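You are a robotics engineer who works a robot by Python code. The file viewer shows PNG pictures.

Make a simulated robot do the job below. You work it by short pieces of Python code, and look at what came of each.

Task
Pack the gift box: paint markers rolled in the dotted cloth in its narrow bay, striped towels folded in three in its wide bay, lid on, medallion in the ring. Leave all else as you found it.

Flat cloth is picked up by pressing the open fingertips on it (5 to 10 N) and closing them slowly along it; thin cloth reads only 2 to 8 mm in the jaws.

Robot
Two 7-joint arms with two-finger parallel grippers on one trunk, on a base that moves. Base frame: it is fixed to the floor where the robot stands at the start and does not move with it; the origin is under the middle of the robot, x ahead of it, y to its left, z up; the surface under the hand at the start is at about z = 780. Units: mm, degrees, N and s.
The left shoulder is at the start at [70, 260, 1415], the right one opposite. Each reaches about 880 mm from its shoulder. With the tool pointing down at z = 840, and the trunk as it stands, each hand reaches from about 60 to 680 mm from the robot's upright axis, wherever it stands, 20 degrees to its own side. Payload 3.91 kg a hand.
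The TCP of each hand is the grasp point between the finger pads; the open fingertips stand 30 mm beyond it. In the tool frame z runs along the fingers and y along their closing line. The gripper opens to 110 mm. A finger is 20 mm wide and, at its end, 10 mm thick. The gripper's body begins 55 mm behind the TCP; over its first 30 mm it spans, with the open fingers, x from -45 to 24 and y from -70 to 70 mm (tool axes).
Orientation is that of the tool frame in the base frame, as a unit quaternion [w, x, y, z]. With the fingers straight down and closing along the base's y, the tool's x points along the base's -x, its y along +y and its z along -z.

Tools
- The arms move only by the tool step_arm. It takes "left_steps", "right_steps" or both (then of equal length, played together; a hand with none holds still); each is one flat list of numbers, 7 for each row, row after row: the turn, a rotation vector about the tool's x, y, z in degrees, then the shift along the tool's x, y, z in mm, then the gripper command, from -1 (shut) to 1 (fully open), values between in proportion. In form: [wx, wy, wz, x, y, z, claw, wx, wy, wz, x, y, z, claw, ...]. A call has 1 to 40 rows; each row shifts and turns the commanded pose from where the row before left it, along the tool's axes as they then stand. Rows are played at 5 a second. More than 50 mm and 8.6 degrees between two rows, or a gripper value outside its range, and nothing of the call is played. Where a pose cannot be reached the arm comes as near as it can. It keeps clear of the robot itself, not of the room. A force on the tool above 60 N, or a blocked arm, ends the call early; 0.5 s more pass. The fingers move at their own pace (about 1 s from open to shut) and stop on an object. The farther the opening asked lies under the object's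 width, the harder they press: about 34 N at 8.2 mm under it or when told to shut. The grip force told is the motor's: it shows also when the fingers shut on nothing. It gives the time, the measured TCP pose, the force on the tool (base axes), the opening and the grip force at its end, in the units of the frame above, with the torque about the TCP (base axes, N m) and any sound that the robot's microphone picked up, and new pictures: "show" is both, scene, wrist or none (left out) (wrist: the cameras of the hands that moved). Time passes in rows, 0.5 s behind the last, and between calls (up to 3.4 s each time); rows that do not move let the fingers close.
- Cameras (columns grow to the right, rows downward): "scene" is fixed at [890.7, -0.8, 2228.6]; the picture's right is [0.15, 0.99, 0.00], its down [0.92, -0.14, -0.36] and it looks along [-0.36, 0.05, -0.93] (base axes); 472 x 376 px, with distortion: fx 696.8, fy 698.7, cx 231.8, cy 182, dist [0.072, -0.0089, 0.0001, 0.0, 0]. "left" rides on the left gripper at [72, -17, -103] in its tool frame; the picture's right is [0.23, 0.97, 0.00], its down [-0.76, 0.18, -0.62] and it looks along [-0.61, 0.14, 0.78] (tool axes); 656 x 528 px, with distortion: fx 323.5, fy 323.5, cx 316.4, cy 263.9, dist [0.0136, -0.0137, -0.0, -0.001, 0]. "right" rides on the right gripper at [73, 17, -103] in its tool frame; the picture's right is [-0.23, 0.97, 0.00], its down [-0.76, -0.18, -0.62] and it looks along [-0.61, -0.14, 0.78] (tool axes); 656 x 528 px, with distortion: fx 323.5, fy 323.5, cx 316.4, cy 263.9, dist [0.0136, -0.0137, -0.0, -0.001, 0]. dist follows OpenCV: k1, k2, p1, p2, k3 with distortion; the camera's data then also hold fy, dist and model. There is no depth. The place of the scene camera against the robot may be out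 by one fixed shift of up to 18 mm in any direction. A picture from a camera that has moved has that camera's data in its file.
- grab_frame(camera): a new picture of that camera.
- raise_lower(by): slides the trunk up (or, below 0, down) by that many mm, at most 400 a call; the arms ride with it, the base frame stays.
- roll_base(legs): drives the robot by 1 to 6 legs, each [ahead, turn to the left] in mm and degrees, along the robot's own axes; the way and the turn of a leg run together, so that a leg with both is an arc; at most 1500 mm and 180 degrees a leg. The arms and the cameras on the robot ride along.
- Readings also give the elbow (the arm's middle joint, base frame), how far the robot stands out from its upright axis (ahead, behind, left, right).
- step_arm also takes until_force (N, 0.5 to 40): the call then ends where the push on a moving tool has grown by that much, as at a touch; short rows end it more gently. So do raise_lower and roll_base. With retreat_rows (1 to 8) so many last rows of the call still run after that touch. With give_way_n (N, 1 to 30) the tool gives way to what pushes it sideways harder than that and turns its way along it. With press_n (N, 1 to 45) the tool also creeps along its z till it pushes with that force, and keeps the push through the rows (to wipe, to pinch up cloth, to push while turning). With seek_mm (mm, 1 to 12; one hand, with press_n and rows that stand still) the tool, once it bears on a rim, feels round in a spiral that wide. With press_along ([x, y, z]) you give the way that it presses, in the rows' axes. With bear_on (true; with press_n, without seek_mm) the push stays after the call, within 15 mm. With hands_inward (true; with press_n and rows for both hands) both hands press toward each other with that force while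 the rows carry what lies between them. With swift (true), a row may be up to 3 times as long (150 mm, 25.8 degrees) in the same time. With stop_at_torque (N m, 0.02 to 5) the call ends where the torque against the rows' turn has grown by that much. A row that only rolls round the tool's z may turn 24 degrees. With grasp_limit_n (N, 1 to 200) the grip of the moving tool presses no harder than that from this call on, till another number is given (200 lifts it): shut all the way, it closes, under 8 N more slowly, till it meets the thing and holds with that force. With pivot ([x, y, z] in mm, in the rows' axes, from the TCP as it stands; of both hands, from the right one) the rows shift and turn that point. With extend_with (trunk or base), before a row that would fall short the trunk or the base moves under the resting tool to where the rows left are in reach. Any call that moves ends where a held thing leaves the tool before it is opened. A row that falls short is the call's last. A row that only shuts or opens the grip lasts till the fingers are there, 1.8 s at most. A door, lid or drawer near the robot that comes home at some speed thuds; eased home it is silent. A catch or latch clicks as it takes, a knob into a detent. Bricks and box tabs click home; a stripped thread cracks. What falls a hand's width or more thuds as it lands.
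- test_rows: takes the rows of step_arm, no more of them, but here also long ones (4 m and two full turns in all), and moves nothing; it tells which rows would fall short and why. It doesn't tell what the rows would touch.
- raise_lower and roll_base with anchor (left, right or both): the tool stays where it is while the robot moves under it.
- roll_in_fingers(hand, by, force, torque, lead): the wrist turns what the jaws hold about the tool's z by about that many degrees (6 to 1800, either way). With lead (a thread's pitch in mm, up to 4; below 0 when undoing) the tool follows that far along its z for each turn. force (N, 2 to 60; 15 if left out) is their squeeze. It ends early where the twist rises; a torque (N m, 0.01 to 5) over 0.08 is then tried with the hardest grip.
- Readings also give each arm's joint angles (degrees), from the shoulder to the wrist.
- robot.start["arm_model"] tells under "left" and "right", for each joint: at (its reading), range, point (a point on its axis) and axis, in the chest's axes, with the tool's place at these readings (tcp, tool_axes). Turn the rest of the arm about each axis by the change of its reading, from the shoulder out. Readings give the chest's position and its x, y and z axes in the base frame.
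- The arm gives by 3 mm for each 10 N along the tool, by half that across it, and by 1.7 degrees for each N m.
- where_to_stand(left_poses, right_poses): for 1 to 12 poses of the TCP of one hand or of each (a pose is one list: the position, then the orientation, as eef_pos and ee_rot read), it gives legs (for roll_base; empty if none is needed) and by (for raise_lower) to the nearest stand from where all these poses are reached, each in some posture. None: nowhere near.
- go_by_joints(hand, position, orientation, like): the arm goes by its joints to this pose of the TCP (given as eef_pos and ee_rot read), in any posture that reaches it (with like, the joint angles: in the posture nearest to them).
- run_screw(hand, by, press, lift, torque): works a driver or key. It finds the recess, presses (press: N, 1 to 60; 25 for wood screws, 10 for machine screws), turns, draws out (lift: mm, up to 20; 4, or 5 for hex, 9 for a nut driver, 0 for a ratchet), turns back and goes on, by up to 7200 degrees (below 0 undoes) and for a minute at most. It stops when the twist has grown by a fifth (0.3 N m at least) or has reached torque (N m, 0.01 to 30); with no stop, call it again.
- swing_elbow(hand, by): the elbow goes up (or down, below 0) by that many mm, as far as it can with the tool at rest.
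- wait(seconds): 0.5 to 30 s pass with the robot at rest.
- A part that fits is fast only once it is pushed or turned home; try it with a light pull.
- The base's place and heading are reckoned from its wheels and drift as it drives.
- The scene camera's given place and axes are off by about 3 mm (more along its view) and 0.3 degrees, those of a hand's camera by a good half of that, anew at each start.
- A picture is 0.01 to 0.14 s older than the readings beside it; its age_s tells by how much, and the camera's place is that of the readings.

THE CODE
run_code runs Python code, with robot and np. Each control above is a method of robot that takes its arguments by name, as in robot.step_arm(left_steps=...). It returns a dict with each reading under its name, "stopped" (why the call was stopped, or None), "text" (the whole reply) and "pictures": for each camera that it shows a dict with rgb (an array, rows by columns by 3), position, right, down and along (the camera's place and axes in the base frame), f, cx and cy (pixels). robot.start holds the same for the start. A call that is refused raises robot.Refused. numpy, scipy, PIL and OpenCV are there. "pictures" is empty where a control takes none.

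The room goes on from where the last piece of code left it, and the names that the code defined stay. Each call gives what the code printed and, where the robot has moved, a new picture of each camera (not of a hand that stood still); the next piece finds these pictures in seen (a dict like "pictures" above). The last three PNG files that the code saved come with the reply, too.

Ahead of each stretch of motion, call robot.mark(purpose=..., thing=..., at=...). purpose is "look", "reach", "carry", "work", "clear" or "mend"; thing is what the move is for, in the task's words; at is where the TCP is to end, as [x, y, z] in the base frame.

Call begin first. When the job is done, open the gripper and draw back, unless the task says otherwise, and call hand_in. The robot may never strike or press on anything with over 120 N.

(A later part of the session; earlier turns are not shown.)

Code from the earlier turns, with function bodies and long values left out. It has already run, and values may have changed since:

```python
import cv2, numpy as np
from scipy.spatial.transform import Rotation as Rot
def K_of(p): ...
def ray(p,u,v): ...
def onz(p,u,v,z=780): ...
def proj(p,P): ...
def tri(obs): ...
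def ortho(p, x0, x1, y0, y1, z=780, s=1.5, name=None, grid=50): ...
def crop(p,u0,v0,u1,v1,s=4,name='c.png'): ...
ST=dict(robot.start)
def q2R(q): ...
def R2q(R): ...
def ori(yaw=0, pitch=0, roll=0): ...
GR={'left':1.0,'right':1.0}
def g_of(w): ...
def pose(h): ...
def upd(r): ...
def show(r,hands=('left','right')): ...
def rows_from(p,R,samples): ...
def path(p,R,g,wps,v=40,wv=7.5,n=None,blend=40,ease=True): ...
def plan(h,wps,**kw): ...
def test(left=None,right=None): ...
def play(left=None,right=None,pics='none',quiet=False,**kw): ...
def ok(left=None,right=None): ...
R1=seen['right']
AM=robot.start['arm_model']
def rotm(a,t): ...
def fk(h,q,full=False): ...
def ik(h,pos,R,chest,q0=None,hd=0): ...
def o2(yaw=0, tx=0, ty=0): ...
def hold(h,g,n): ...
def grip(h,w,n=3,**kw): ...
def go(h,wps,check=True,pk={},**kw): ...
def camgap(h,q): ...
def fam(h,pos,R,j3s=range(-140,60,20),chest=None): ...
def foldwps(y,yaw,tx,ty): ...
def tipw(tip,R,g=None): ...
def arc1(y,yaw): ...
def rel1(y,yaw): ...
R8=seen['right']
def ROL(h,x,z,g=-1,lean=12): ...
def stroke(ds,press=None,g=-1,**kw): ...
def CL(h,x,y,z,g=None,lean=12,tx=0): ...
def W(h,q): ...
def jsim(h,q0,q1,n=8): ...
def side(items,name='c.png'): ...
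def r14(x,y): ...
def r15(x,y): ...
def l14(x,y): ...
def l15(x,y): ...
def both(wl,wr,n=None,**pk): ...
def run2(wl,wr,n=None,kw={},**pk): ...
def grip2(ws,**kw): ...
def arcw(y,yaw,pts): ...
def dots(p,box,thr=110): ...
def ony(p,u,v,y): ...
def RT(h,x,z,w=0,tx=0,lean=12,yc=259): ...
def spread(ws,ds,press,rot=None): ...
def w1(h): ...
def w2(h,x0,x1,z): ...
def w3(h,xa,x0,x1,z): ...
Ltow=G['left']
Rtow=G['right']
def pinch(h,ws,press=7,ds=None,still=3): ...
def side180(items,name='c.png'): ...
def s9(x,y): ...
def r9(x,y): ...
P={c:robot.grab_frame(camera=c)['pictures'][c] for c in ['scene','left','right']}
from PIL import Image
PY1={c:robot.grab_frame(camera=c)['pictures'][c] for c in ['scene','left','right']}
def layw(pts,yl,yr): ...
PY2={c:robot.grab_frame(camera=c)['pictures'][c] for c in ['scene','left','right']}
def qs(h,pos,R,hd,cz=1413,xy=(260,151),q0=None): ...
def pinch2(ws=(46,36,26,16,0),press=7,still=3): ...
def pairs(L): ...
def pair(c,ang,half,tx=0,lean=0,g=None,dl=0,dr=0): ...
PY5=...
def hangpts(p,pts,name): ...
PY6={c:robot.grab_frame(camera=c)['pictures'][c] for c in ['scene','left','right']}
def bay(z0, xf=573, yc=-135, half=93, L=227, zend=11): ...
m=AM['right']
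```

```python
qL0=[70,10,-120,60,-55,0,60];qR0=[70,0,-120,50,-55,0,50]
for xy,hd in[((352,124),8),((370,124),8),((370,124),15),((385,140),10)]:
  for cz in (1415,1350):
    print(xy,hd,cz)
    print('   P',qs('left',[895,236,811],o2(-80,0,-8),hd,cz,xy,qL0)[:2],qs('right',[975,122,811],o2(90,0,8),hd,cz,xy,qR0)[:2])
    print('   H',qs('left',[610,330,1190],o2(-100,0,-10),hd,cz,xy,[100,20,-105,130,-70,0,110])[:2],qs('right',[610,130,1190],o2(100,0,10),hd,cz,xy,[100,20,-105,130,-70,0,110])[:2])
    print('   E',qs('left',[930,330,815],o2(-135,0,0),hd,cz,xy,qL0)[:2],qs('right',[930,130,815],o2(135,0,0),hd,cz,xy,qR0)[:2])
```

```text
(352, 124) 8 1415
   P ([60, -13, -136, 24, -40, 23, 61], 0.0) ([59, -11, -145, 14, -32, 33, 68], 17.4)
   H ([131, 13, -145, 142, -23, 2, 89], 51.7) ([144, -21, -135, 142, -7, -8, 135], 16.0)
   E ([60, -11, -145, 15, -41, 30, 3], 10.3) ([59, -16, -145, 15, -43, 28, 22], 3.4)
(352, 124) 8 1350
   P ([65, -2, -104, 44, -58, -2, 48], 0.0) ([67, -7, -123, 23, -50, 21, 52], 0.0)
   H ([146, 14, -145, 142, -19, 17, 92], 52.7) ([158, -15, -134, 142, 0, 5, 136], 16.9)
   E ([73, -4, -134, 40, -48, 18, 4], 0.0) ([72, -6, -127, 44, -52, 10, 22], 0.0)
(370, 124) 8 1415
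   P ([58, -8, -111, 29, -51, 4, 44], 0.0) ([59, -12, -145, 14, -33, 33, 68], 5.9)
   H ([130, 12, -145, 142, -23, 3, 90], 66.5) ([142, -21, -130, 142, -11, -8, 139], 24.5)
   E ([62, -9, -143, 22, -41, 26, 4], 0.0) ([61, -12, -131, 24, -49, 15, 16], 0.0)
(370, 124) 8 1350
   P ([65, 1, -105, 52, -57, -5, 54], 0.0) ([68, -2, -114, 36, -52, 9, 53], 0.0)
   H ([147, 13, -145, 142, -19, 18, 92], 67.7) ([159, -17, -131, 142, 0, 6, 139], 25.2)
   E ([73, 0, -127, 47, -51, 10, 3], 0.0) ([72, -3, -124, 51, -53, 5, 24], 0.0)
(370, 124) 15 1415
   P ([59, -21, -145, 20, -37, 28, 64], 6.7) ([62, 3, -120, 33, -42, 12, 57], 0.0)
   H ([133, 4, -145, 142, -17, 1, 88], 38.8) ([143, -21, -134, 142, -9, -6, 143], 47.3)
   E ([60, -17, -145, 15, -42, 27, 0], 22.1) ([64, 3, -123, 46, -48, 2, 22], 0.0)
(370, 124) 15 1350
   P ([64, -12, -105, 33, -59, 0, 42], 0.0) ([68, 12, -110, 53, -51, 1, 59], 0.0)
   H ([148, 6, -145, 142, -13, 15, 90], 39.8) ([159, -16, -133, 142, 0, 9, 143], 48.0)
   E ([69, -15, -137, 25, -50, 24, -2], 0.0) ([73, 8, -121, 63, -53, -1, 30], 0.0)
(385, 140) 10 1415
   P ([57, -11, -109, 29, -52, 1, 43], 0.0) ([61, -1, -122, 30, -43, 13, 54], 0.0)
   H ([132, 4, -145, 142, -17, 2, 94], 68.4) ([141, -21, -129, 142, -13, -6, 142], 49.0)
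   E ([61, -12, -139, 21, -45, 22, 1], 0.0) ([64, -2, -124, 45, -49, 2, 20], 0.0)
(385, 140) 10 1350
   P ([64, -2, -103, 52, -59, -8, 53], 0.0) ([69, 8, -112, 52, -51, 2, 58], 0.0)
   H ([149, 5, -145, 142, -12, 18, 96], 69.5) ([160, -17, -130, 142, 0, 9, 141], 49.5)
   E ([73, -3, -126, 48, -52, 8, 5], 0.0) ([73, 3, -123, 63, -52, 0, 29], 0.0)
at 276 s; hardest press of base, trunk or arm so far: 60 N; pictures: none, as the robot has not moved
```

```python
def qt(h,tip,R,hd,cz,xy,q0): return qs(h,tipw(tip,R)[0],R,hd,cz,xy,q0)[:2]
qH=[100,20,-105,130,-70,0,110]
for xy,hd in[((386,138),8),((380,138),12)]:
  cz=1415
  print(xy,hd)
  for x,z,tx,ty,yw in[(760,1170,0,10,100),(680,1160,-20,10,105),(620,1130,-35,10,110),(620,1130,-45,5,110),(720,1020,-30,5,120),(830,900,-15,0,130),(940,790,5,0,135)]:
    print('   ',x,z,tx,qt('left',[x,315,z],o2(-yw,tx,-ty),hd,cz,xy,qH if z>1000 else qL0),qt('right',[x,115,z],o2(yw,tx,ty),hd,cz,xy,qH if z>1000 else qR0))
  print('   P',qs('left',[895,236,811],o2(-80,0,-8),hd,cz,xy,qL0)[:2],qs('right',[975,122,811],o2(90,0,8),hd,cz,xy,qR0)[:2])
```

```text
(386, 138) 8
    760 1170 0 ([104, 28, -98, 131, -70, 7, 87], 0.0) ([105, 18, -97, 135, -70, 2, 116], 0.0)
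    680 1160 -20 ([102, 28, -101, 132, -66, 23, 83], 0.0) ([97, 20, -95, 135, -64, 14, 112], 0.0)
    620 1130 -35 ([96, 26, -107, 131, -62, 29, 78], 0.0) ([87, 20, -97, 134, -59, 17, 104], 0.0)
    620 1130 -45 ([96, 21, -111, 122, -64, 39, 74], 0.0) ([86, 18, -98, 125, -60, 30, 99], 0.0)
    720 1020 -30 ([89, 16, -117, 102, -65, 24, 47], 0.0) ([84, 16, -111, 108, -61, 17, 69], 0.0)
    830 900 -15 ([77, 6, -119, 72, -65, 10, 20], 0.0) ([73, 8, -111, 78, -67, 3, 38], 0.0)
    940 790 5 ([64, -4, -127, 39, -45, 4, 2], 0.0) ([65, -1, -124, 49, -47, -4, 21], 0.0)
   P ([58, -6, -110, 38, -51, -1, 48], 0.0) ([60, -7, -127, 21, -42, 20, 54], 0.0)
(380, 138) 12
    760 1170 0 ([104, 23, -98, 125, -70, 8, 82], 0.0) ([105, 22, -97, 138, -71, 2, 119], 0.0)
    680 1160 -20 ([102, 23, -101, 126, -67, 25, 79], 0.0) ([100, 24, -98, 138, -61, 13, 114], 0.0)
    620 1130 -35 ([95, 22, -105, 125, -65, 31, 73], 0.0) ([88, 25, -98, 136, -57, 16, 106], 0.0)
    620 1130 -45 ([97, 15, -112, 116, -65, 42, 69], 0.0) ([86, 23, -99, 128, -58, 28, 101], 0.0)
    720 1020 -30 ([90, 9, -118, 96, -65, 27, 43], 0.0) ([85, 20, -112, 111, -58, 16, 71], 0.0)
    830 900 -15 ([74, 0, -113, 62, -71, 8, 11], 0.0) ([75, 13, -114, 83, -63, 3, 42], 0.0)
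    940 790 5 ([62, -15, -143, 23, -40, 20, 6], 0.0) ([65, 5, -122, 55, -47, -7, 23], 0.0)
   P ([58, -17, -127, 21, -46, 16, 52], 0.0) ([62, 2, -121, 34, -42, 12, 56], 0.0)
at 276 s; hardest press of base, trunk or arm so far: 60 N; pictures: none, as the robot has not moved
```

```python
robot.mark(purpose='reach',thing='teal striped towel',at=[897,109,960])
r=upd(robot.roll_base(legs=[[0,20],[127,25.5]]));show(r);print(r['robot x, y, heading'],r['chest position'])
PT0={c:robot.grab_frame(camera=c)['pictures'][c] for c in ['scene','left','right']}
```

```text
t 279.1 stopped: None
left [766.6, 248.4, 959.3] z [-0.01, -0.0, -1.0] y [0.698, 0.716, -0.005] F [0.5, -0.1, -0.1] T [0.03, 0.05, 0.0] w 55.9 gf 0.1 J [77.2, 4.0, -114.6, 101.3, -67.2, -17.2, 133.7]
right [900.3, 116.9, 959.0] z [0.0, -0.0, -1.0] y [-0.698, -0.716, 0.003] F [-0.3, 0.0, 0.5] T [0.02, -0.06, 0.01] w 55.4 gf 0.1 J [81.7, 9.0, -118.4, 84.1, -59.8, -5.3, 38.8]
[385.4, 141.9, 8.5] [387.0, 142.9, 1415.1]
at 279 s; hardest press of base, trunk or arm so far: 60 N; pictures: scene, right, left
```

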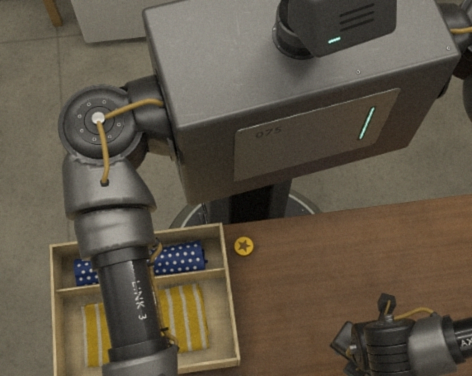

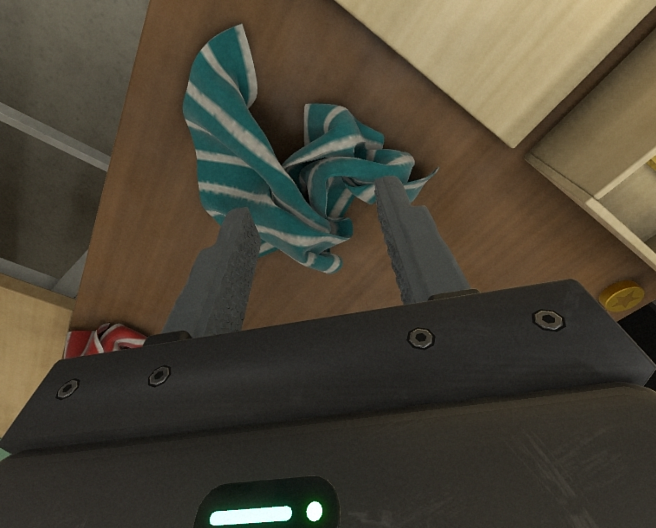

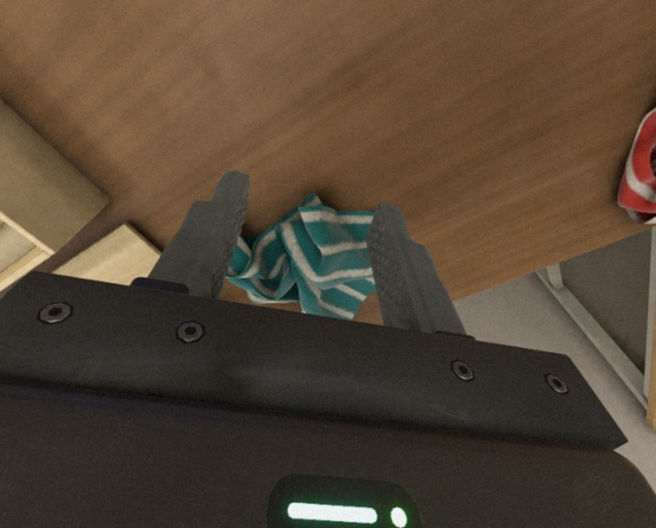

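```python
pr,pl=PT0['right'],PT0['left']
print('P3',onz(pr,242,24,782).round(1))
a=ortho(pr,770,1040,50,300,785,3.2,grid=25);b=ortho(pl,770,1040,50,300,785,3.2,grid=25)
Image.fromarray(np.hstack([a,b])).save('c.png')
side([(pr,170,10,450,290,4)],'d.png')
```

```text
P3 [978.4  90.5 782. ]
at 279 s; hardest press of base, trunk or arm so far: 60 N; pictures: c.png, d.png
```

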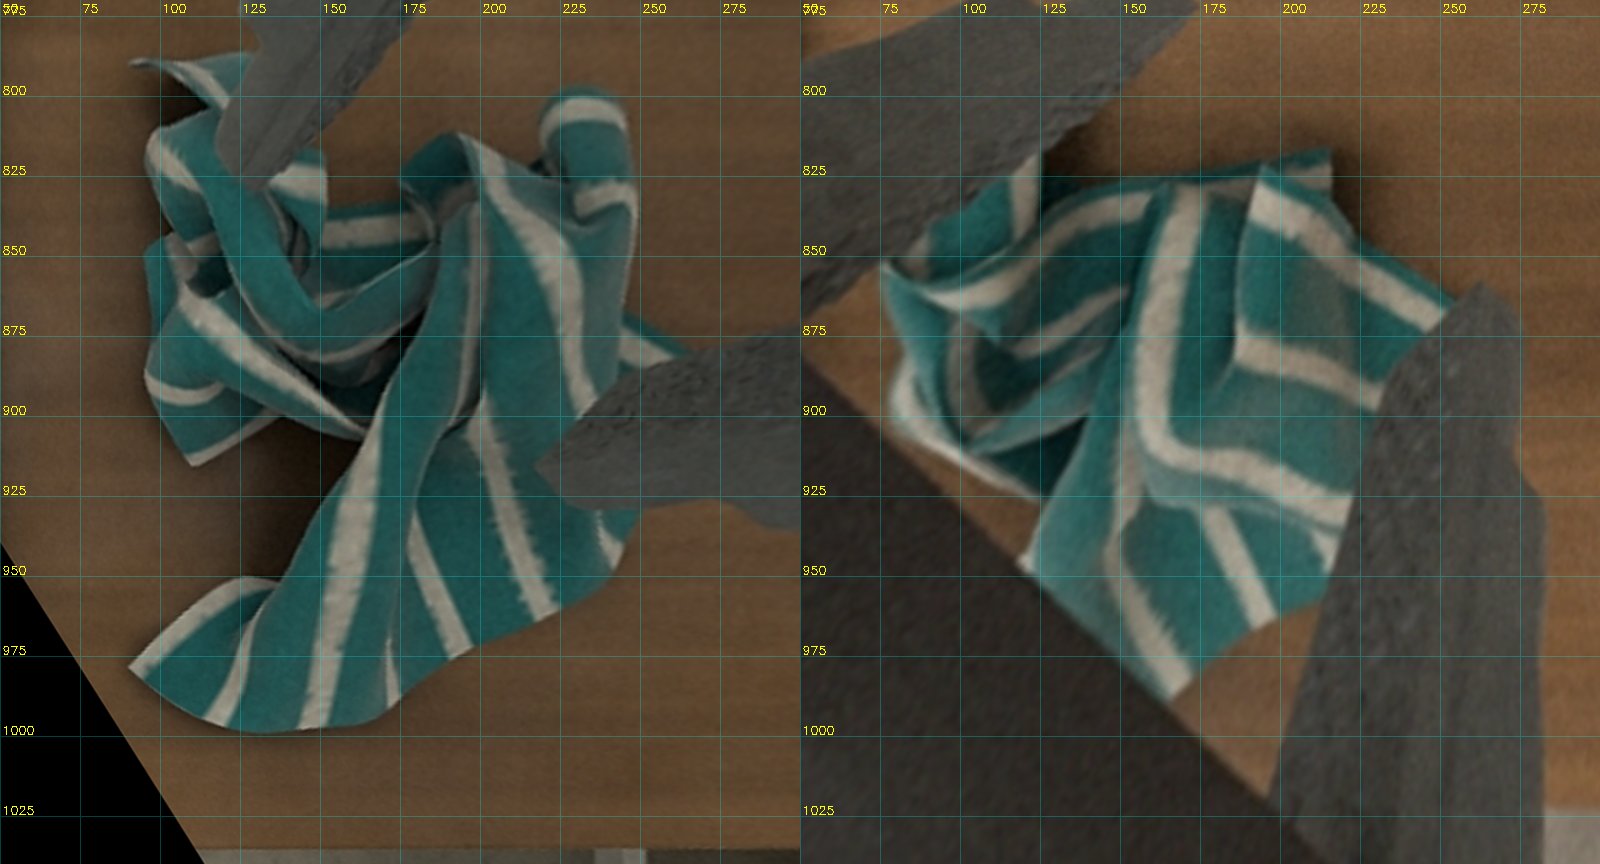

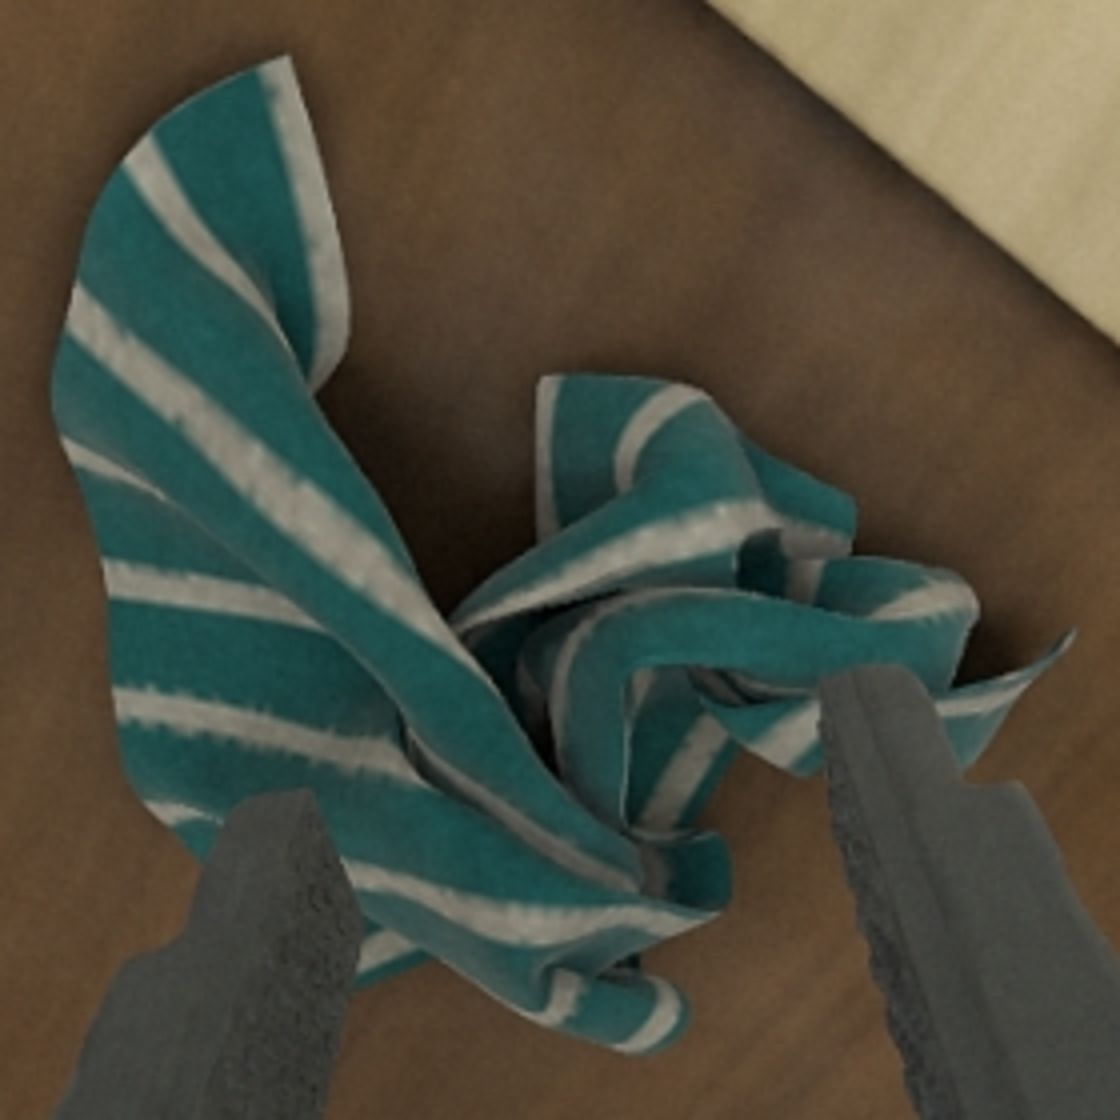

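```python
RL=ori(-75,pitch=12);RR=ori(156,pitch=0)
print(RL.apply([0,0,1]),RL.apply([0,1,0]),RR.apply([0,1,0]))
tL=np.array([898,231,783.]);tR=np.array([977,126,783.])
wl=[tipw([870,265,880],ori(-68,8),g_of(48)),tipw(tL-RL.apply([0,0,42]),RL,g_of(48))]
wr=[tipw([965,118,885],ori(150),g_of(44)),tipw(tR+[0,0,45],RR,g_of(44))]
wl2=wl+[tipw(tL,RL)];wr2=wr+[tipw(tR,RR)]
print(ok(**both(wl2,wr2)))
```

```text
[ 0.1 -0.2 -1. ] [1.  0.3 0. ] [-0.4 -0.9  0. ]
every row is in reach
at 279 s; hardest press of base, trunk or arm so far: 60 N; pictures: scene
```

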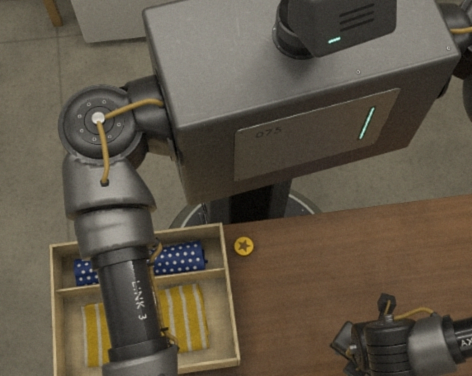

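```python
RL=ori(-75,pitch=16)
robot.mark(purpose='reach',thing='teal striped towel, two corners',at=list(tipw(tL,RL)[0]))
wl=[tipw([865,270,880],ori(-68,10),g_of(48)),tipw(tL-RL.apply([0,0,42]),RL,g_of(48))]
r=run2(wl,wr,n=7)
PT1={c:robot.grab_frame(camera=c)['pictures'][c] for c in ['left','right']}
def marks(p,tip,R,w,name=None,box=None,s=3):
    im=p['rgb'].copy();im=cv2.resize(im,None,fx=s,fy=s,interpolation=cv2.INTER_CUBIC)
    xh=R.apply([1,0,0]);xh[2]=0;xh/=np.linalg.norm(xh);yh=R.apply([0,1,0])
    for sg in(1,-1):
        Q=[tip+xh*a+yh*sg*b for a,b in[(-10,w/2),(10,w/2),(10,w/2+10),(-10,w/2+10)]]
        cv2.polylines(im,[np.int32((proj(p,Q)+.5)*s)],True,(255,0,0),1)
    if box: im=im[box[1]*s:box[3]*s,box[0]*s:box[2]*s]
    if name: Image.fromarray(im).save(name)
    return im
Image.fromarray(np.hstack([marks(PT1['left'],tL,RL,48,None,(170,50,470,330)),marks(PT1['right'],tR,RR,44,None,(170,50,470,330))])).save('c.png')
```

```text
t 281.0 stopped: None
left [892.3, 249.9, 852.5] z [0.07, -0.27, -0.96] y [0.966, 0.259, 0.0] F [0.4, 0.3, -0.1] T [-0.05, 0.06, -0.01] w 48.8 gf 0.2 J [68.0, 4.1, -121.8, 63.7, -36.1, -0.7, 69.3]
right [976.9, 125.0, 858.3] z [-0.0, -0.0, -1.0] y [-0.411, -0.912, 0.002] F [-0.4, 0.0, 0.5] T [-0.01, -0.06, 0.0] w 43.5 gf 0.1 J [68.7, -5.1, -128.2, 37.0, -50.7, 12.9, -3.1]
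at 281 s; hardest press of base, trunk or arm so far: 60 N; pictures: scene, right, left, c.png
```

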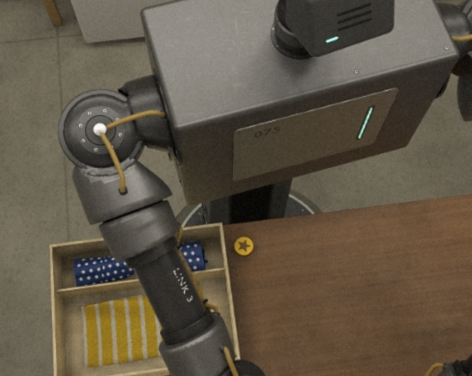

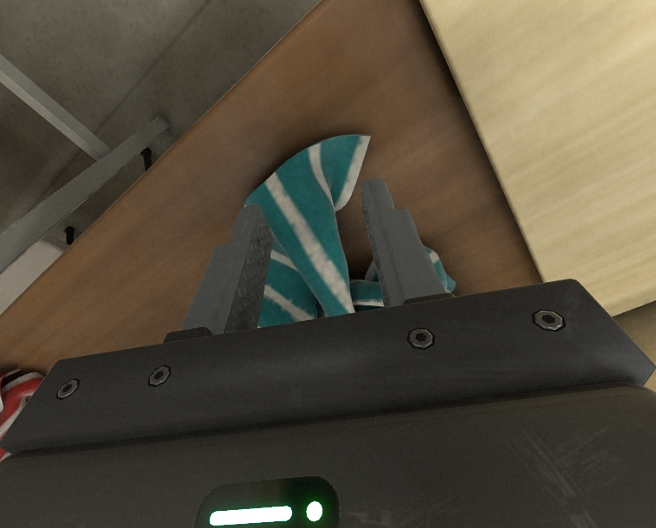

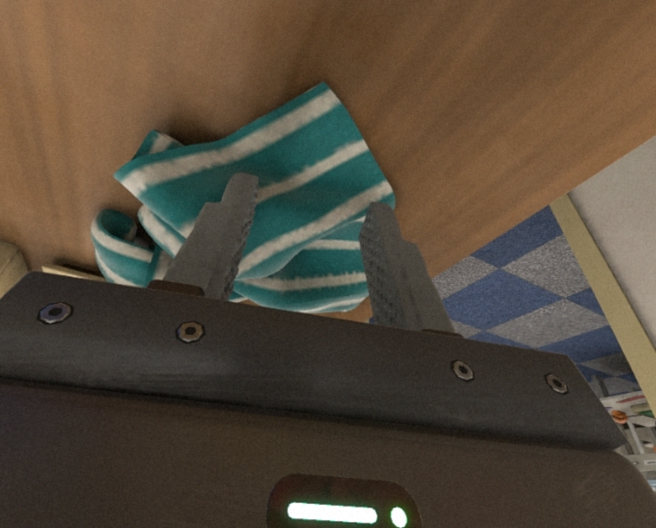

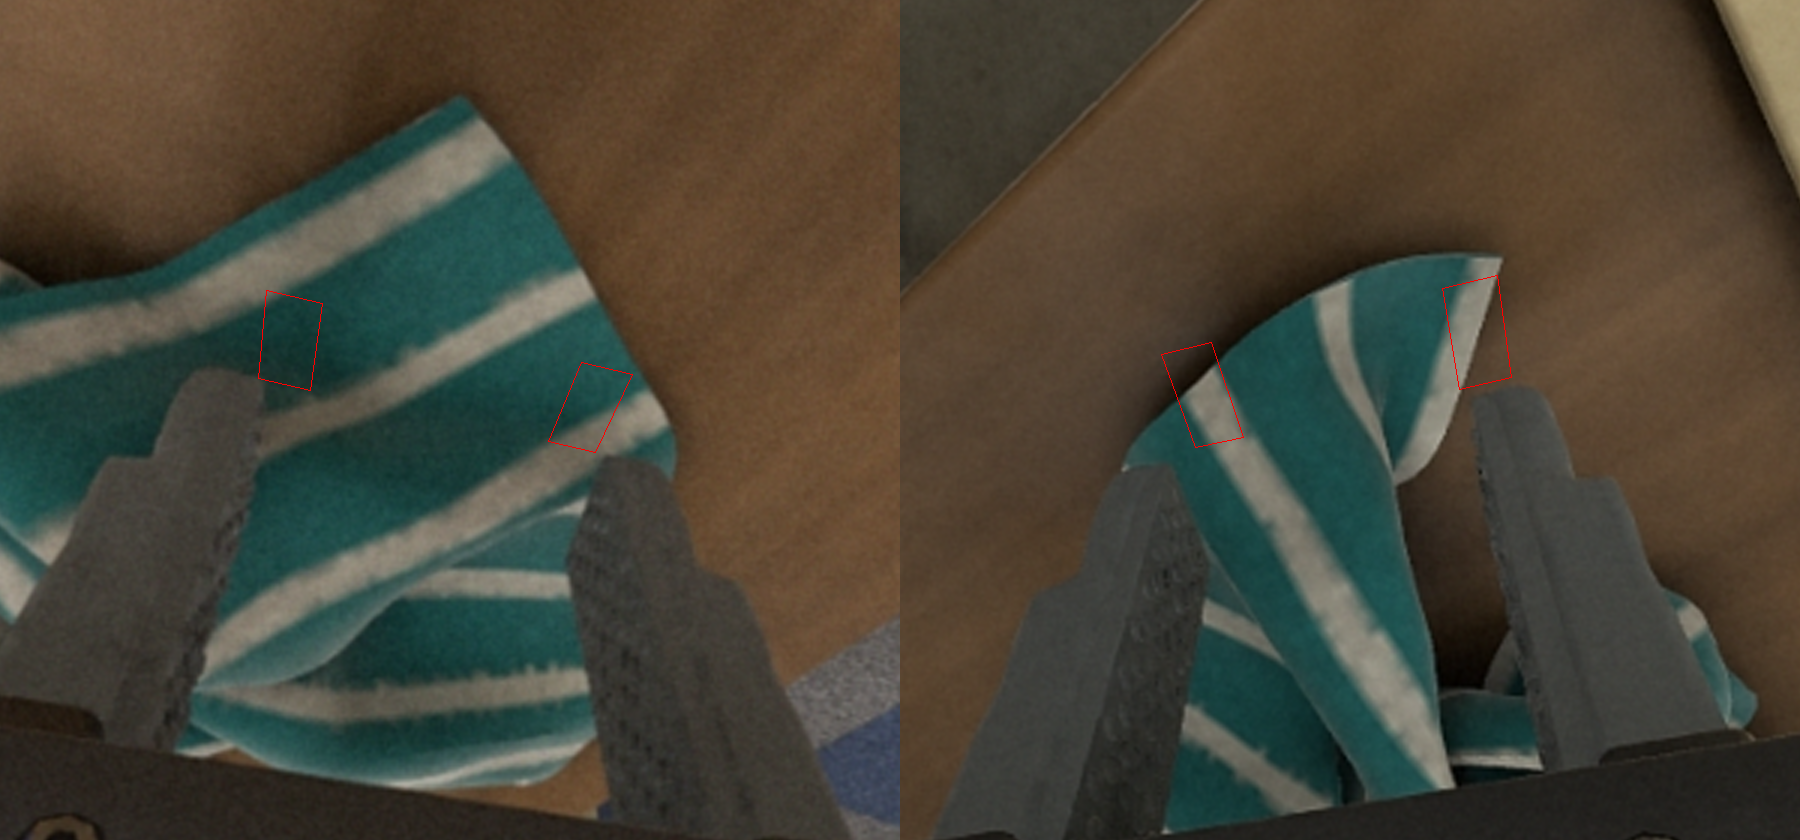

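```python
a,b=PT0['right'],PT1['right']
for n,u0,u1 in[('corner',(242,23.6),(370.7,136)),('s2',(204.7,46.5),(314,146)),('s3',(188,86),(270.5,178.5)),('bend',(257,92),(350,200))]:
    print(n,tri([(a,*u0),(b,*u1)]),onz(b,*u1,782).round(1))
print('P2',onz(PT1['left'],324,82,782))
a=ortho(b,920,1020,70,190,784,6,grid=10);c=ortho(PT1['left'],850,950,190,290,784,6,grid=10)
Image.fromarray(np.hstack([a,c])).save('c.png')
```

```text
corner (array([977.3,  89.6, 790.2]), array([0.3, 0.3])) [974.4  90.4 782. ]
s2 (array([992.7, 114.3, 796.5]), array([0.6, 0.6])) [988.8 118.  782. ]
s3 (array([993.9, 142.7, 799.3]), array([0.3, 0.3])) [989.3 149.7 782. ]
bend (array([950.9, 121.1, 785.4]), array([1.4, 1.4])) [949.4 120.5 782. ]
P2 [877.4 276.8 782. ]
at 281 s; hardest press of base, trunk or arm so far: 60 N; pictures: c.png
```

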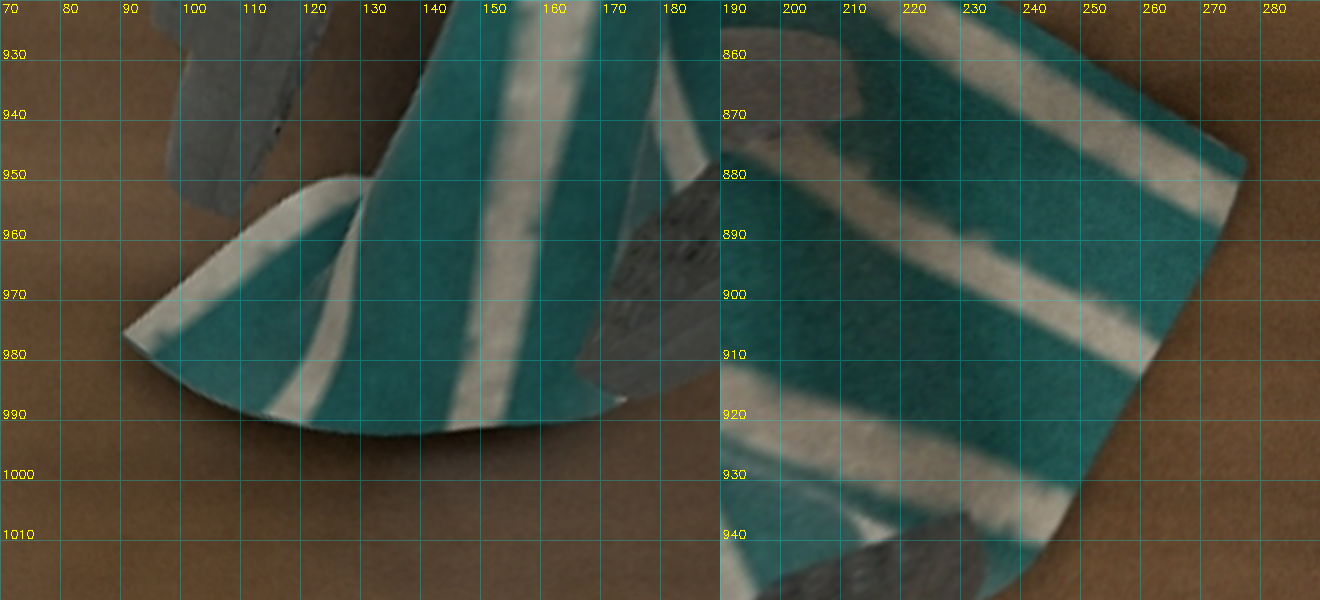

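```python
RR=ori(164);tR=np.array([976,131,783.5]);tL=np.array([898,231,785.])
r=run2([tipw(tL,RL,g_of(48))],[tipw(tR+[0,0,22],RR,g_of(42)),tipw(tR,RR,g_of(42))],n=6)
robot.mark(purpose='work',thing='teal striped towel, pinch two corners',at=list(tipw(tL,RL)[0]))
if r['stopped'] is None: r=pinch2(ws=(32,20,0),press=7,still=3)
```

```text
t 283.1 stopped: None
left [895.1, 237.9, 814.1] z [0.07, -0.27, -0.96] y [0.965, 0.261, 0.0] F [0.4, 0.4, 0.0] T [-0.05, 0.06, -0.01] w 47.8 gf 0.0 J [62.7, -0.7, -122.9, 51.6, -34.0, 3.1, 65.6]
right [974.0, 131.2, 815.1] z [0.01, 0.0, -1.0] y [-0.273, -0.962, -0.005] F [-0.6, -0.1, 0.8] T [0.01, -0.09, 0.0] w 40.5 gf 0.0 J [59.5, -13.9, -146.0, 15.7, -41.5, 29.0, -6.9]
t 283.8 stopped: None
left [895.6, 238.0, 813.2] z [0.07, -0.27, -0.96] y [0.965, 0.261, 0.002] F [-0.1, 0.8, 3.6] T [-0.04, 0.09, -0.02] w 47.8 gf 0.1 J [62.6, -0.9, -122.9, 51.1, -34.0, 3.3, 65.4]
right [973.0, 130.4, 814.8] z [0.01, 0.01, -1.0] y [-0.273, -0.962, -0.007] F [-0.2, 0.1, 0.4] T [0.0, -0.04, 0.0] w 40.5 gf 0.1 J [59.6, -13.6, -144.8, 16.0, -42.1, 28.1, -7.9]
at 284 s; hardest press of base, trunk or arm so far: 60 N; pictures: scene, right, left
```

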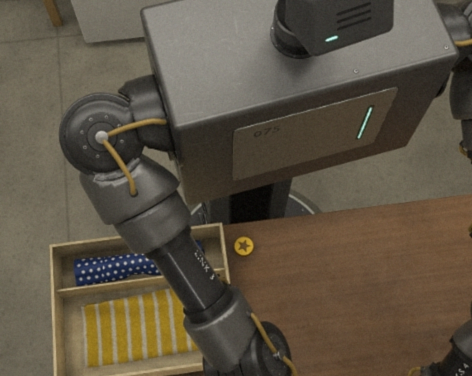

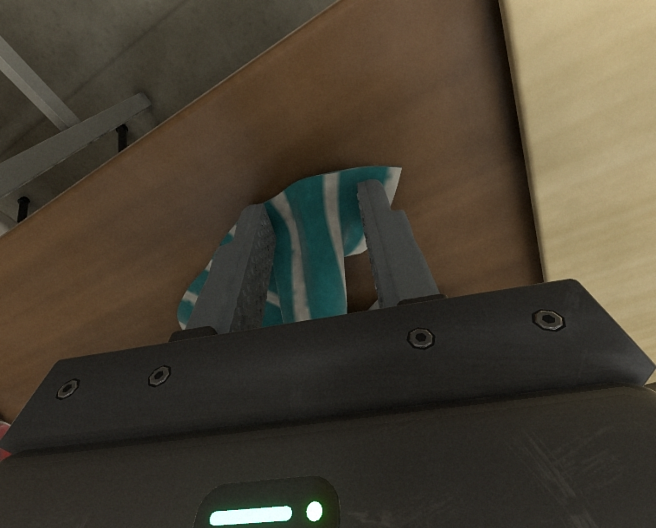

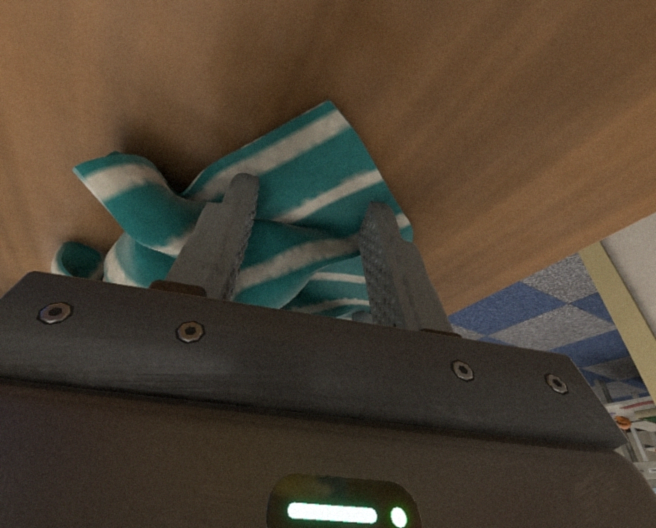

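```python
print(r['text'])
GR['left']=g_of(48);GR['right']=g_of(42)
```

```text
clock: 283.8
left_eef_pos: [895.6, 238.0, 813.2]
left_ee_rot: [0.111, 0.602, 0.786, -0.084]
left_wrist_force: [-0.1, 0.8, 3.6]
left_torque: [-0.04, 0.09, -0.02]
left_width: 47.8
left_grip_force: 0.1
left_joint angles: [62.6, -0.9, -122.9, 51.1, -34.0, 3.3, 65.4]
left_elbow: [745.0, 426.0, 1226.0]
right_eef_pos: [973.0, 130.4, 814.8]
right_ee_rot: [-0.003, 0.99, -0.138, 0.003]
right_wrist_force: [-0.2, 0.1, 0.4]
right_torque: [0.0, -0.04, 0.0]
right_width: 40.5
right_grip_force: 0.1
right_joint angles: [59.6, -13.6, -144.8, 16.0, -42.1, 28.1, -7.9]
right_elbow: [775.0, 45.0, 1209.0]
right hand out of reach, approached as far as the arm can: row 1 (row 1: joint 3 at its end (1 is at the shoulder); short by 0.0 mm and 0.0 degrees)
left joints allow a turn about the tool's z of: [250.0, -210.0]
right joints allow a turn about the tool's z of: [0.0, 0.0]
trunk travel left (down, up): [-925.0, 15.0]
robot x, y, heading: [385.3, 141.9, 8.5]
stands out: [660.0, 280.0, 330.0, 330.0]
chest position: [385.6, 141.0, 1414.8]
chest axes: [[0.9887, 0.1497, 0.0002], [-0.1497, 0.9887, 0.0001], [-0.0001, -0.0001, 1.0]]
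hardest press of base, trunk or arm so far: 60 N
stops so far: 1
at 284 s; hardest press of base, trunk or arm so far: 60 N; pictures: none, as the robot has not moved
```

```python
r=upd(robot.raise_lower(by=-40,anchor='both'));show(r)
r=pinch2(ws=(32,20,0),press=7,still=3)
print([k for k in r if 'reach' in k])
```

```text
t 285.3 stopped: None
left [896.3, 238.1, 813.2] z [0.07, -0.27, -0.96] y [0.965, 0.261, 0.0] F [-0.4, 0.3, 2.4] T [-0.01, 0.05, 0.0] w 47.8 gf 0.0 J [67.4, 2.1, -121.6, 61.0, -36.4, 0.2, 69.2]
right [974.3, 130.6, 814.1] z [0.01, 0.0, -1.0] y [-0.273, -0.962, -0.007] F [0.1, -0.1, 0.4] T [0.01, 0.0, 0.0] w 42.6 gf 0.1 J [67.2, -5.9, -126.4, 34.7, -50.9, 11.5, -13.1]
t 292.0 stopped: None
left [895.9, 236.5, 813.1] z [0.07, -0.27, -0.96] y [0.965, 0.261, 0.001] F [0.3, -0.6, 8.1] T [-0.07, 0.11, -0.05] w 3.0 gf 10.0 J [67.1, 1.9, -121.3, 60.3, -36.4, 0.4, 68.8]
right [973.8, 130.8, 812.6] z [0.01, 0.0, -1.0] y [-0.275, -0.961, -0.007] F [-0.8, -0.4, 6.9] T [-0.05, -0.04, 0.0] w 3.2 gf 5.1 J [66.6, -6.5, -126.9, 32.9, -50.7, 12.4, -13.6]
left_mean force [0.06, -0.38, 7.13]
right_mean force [-0.42, -0.35, 6.72]
[]
at 292 s; hardest press of base, trunk or arm so far: 60 N; pictures: scene, right, left
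```

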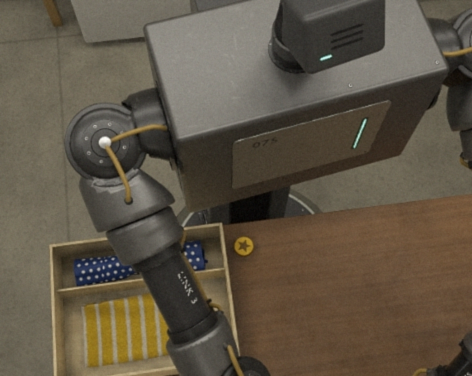

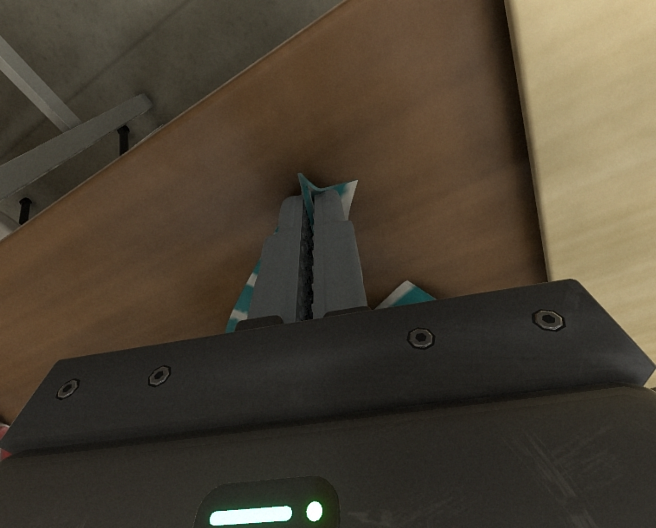

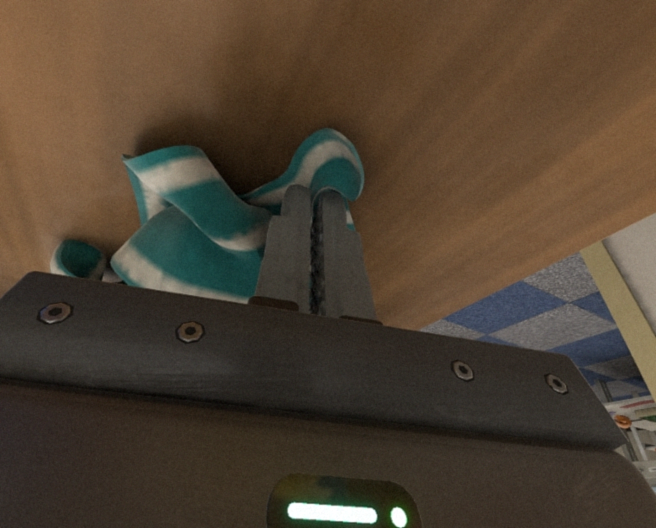

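```python
def pairy(c,ang,half,tx,lean,yl,yr,g=None):
    d=Rot.from_euler('z',ang-90,degrees=True).apply([0,half,0]);c=np.array(c,float)
    return tipw(c+d,o2(yl,tx,-lean),g),tipw(c-d,o2(yr,tx,lean),g)
def pairsy(L):
    w=[pairy(*a) for a in L];return [a[0] for a in w],[a[1] for a in w]
wl,wr=pairsy([([932,184,812],125,62,0,11,-78,162),([890,205,920],108,61,-3,15,-97,150),([800,228,1080],93,61,-10,16,-110,142),([735,235,1175],90,61,-15,16,-112,140)])
S=both(wl,wr,v=28);t=ok(**S);print(len(S['left']),t)
if 'every row' in t:
    robot.mark(purpose='carry',thing='teal striped towel, lift by two corners',at=list(wl[-1][0]))
    r=play(**S)
    PT2={c:robot.grab_frame(camera=c)['pictures'][c] for c in ['scene','left','right']}
```

```text
19 every row is in reach
t 296.3 stopped: None
left [743.1, 302.3, 1199.9] z [-0.25, -0.26, -0.93] y [0.91, -0.392, -0.138] F [0.3, 0.4, 0.1] T [-0.04, 0.03, 0.02] w 2.3 gf 7.6 J [113.6, 25.8, -107.3, 123.8, -55.8, 28.6, 72.6]
right [745.2, 165.8, 1200.4] z [-0.26, 0.27, -0.93] y [-0.649, -0.76, -0.038] F [0.0, -0.1, 0.2] T [0.01, -0.04, -0.03] w 3.0 gf 3.8 J [98.3, 18.2, -84.1, 124.9, -70.6, 17.4, 71.0]
at 298 s; hardest press of base, trunk or arm so far: 60 N; pictures: scene, right, left
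```

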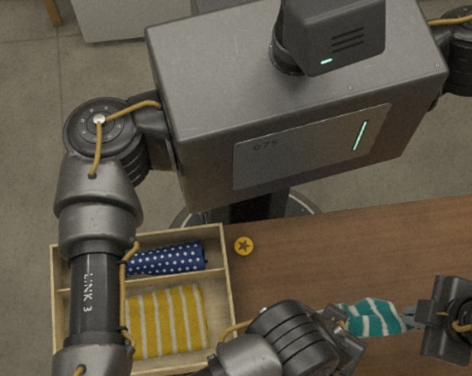

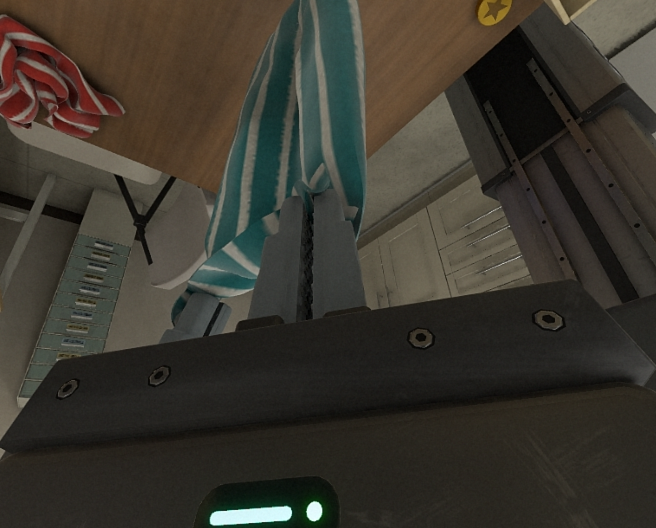

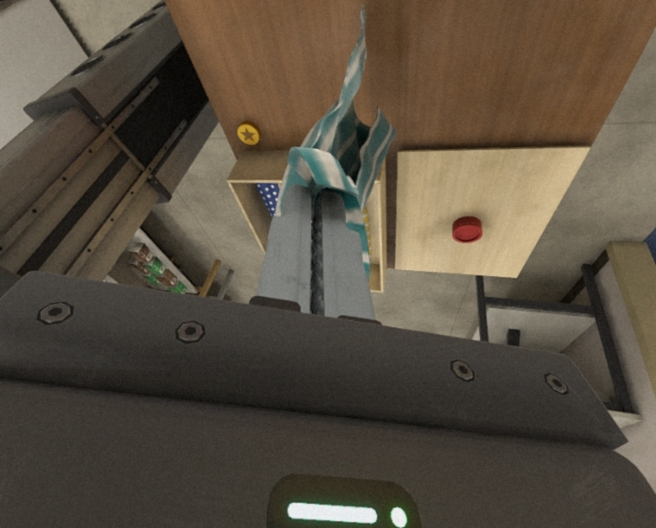

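```python
side([(PT2['right'],160,0,400,340,3),(PT2['left'],250,0,430,300,4)],'c.png')
hangpts(PT2['left'],{'lowL':(364,5),'mid':(360,120),'lowR':(379,107)},'L')
for n,(u,v) in {'lowL':(364,5),'mid':(360,120),'lowR':(379,107)}.items(): print(n,onz(PT2['left'],u,v,830).round())
```

```text
L lowL [[741.0, 328.0, 1030.0], [729.0, 305.0, 950.0], [720.0, 287.0, 890.0]]
L mid [[733.0, 253.0, 1030.0], [718.0, 205.0, 950.0], [707.0, 169.0, 890.0]]
L lowR [[749.0, 263.0, 1030.0], [739.0, 218.0, 950.0], [731.0, 184.0, 890.0]]
lowL [711. 269. 830.]
mid [696. 132. 830.]
lowR [724. 150. 830.]
at 298 s; hardest press of base, trunk or arm so far: 60 N; pictures: c.png
```

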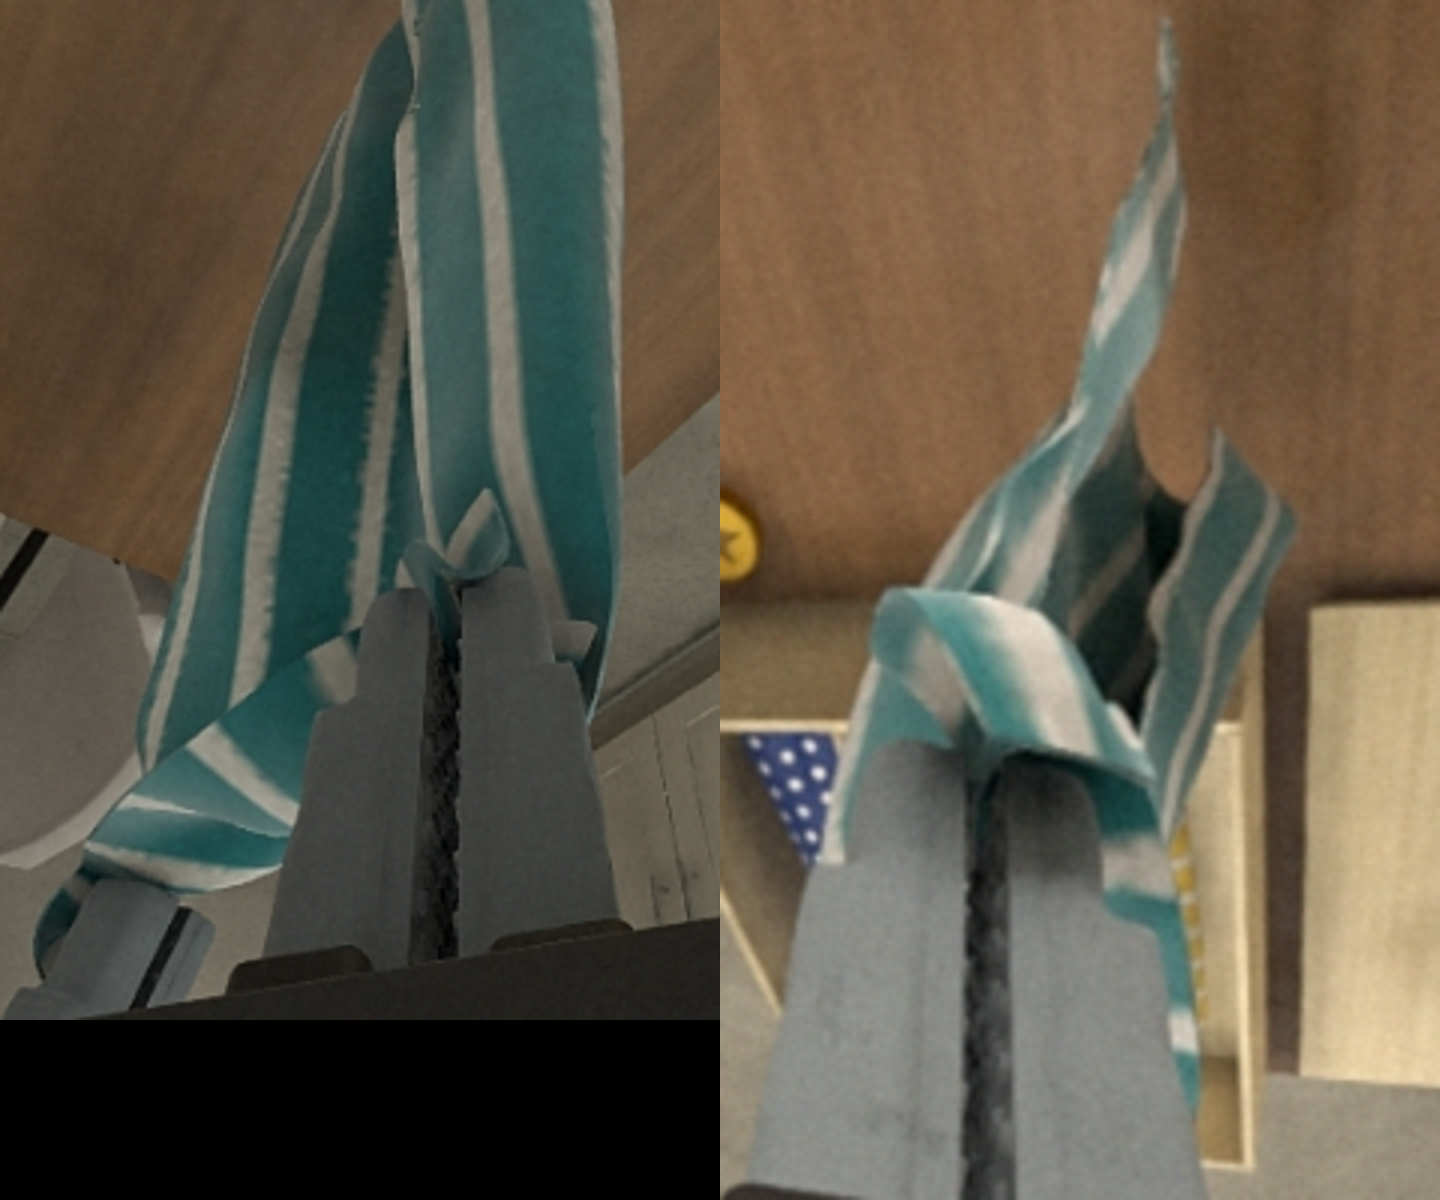

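```python
wl=[tipw([735,315,1205],o2(-100,-5,-45)),tipw([735,330,1232],o2(-90,0,-70))]
wr=[tipw([735,228,1135],o2(115,-5,45)),tipw([735,272,1128],o2(90,0,72))]
S=both(wl,wr,v=25)
Rh=o2(90,0,72)
S['right']+=[(S['right'][-1][0],Rh,g_of(30)),(S['right'][-1][0]+[0,-4,1],Rh,g_of(60))]
S['right']+=path(*S['right'][-1],[tipw([735,225,1138],Rh),tipw([735,170,1085],o2(90,0,78),g_of(60))],v=30)
t=ok(S['left']+[S['left'][-1]]*(len(S['right'])-len(S['left'])),S['right']);print(len(S['right']),t)
if 'every row' in t:
    robot.mark(purpose='mend',thing='teal striped towel, retake the corner',at=list(S['right'][-1][0]))
    r=play(**S)
    PT3={c:robot.grab_frame(camera=c)['pictures'][c] for c in ['scene','left','right']}
```

```text
19 every row is in reach
t 304.4 stopped: None
left [735.7, 358.3, 1242.0] z [-0.0, -0.94, -0.34] y [1.0, -0.003, -0.002] F [0.1, 0.6, 0.0] T [0.01, 0.01, -0.02] w 2.3 gf 8.0 J [92.5, 66.4, -101.6, 130.3, -19.2, 30.7, 70.9]
right [734.8, 140.9, 1090.8] z [-0.0, 0.98, -0.21] y [-1.0, -0.003, -0.003] F [-1.9, -1.8, 0.8] T [-0.03, -0.06, -0.28] w 60.0 gf 0.1 J [33.9, 49.9, -71.9, 130.8, -14.6, -4.0, 46.4]
at 306 s; hardest press of base, trunk or arm so far: 60 N; pictures: scene, right, left
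```

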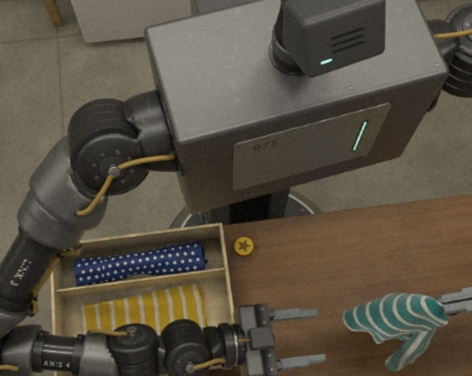

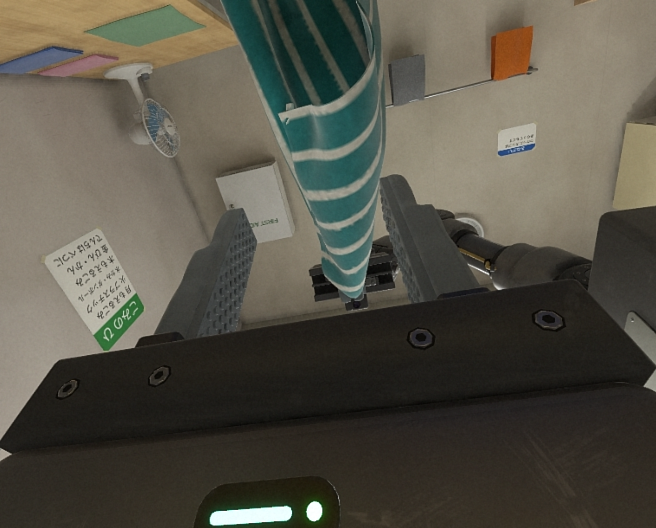

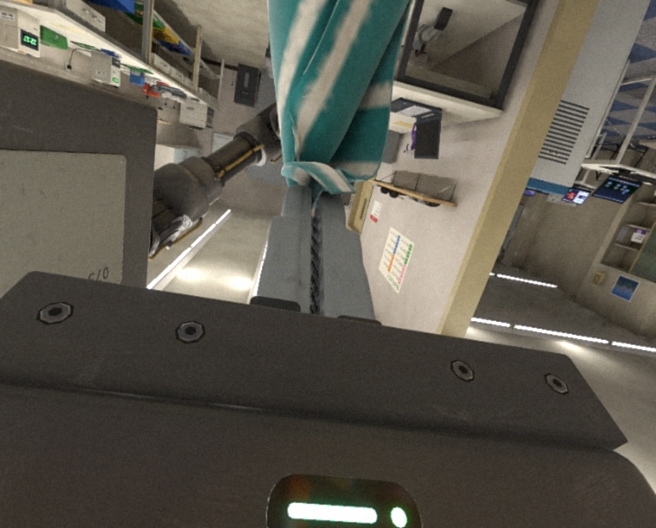

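```python
side([(PT3['right'],210,0,420,320,3),(PT3['scene'],330,280,472,376,8)],'c.png')
```

```text
at 306 s; hardest press of base, trunk or arm so far: 60 N; pictures: c.png
```

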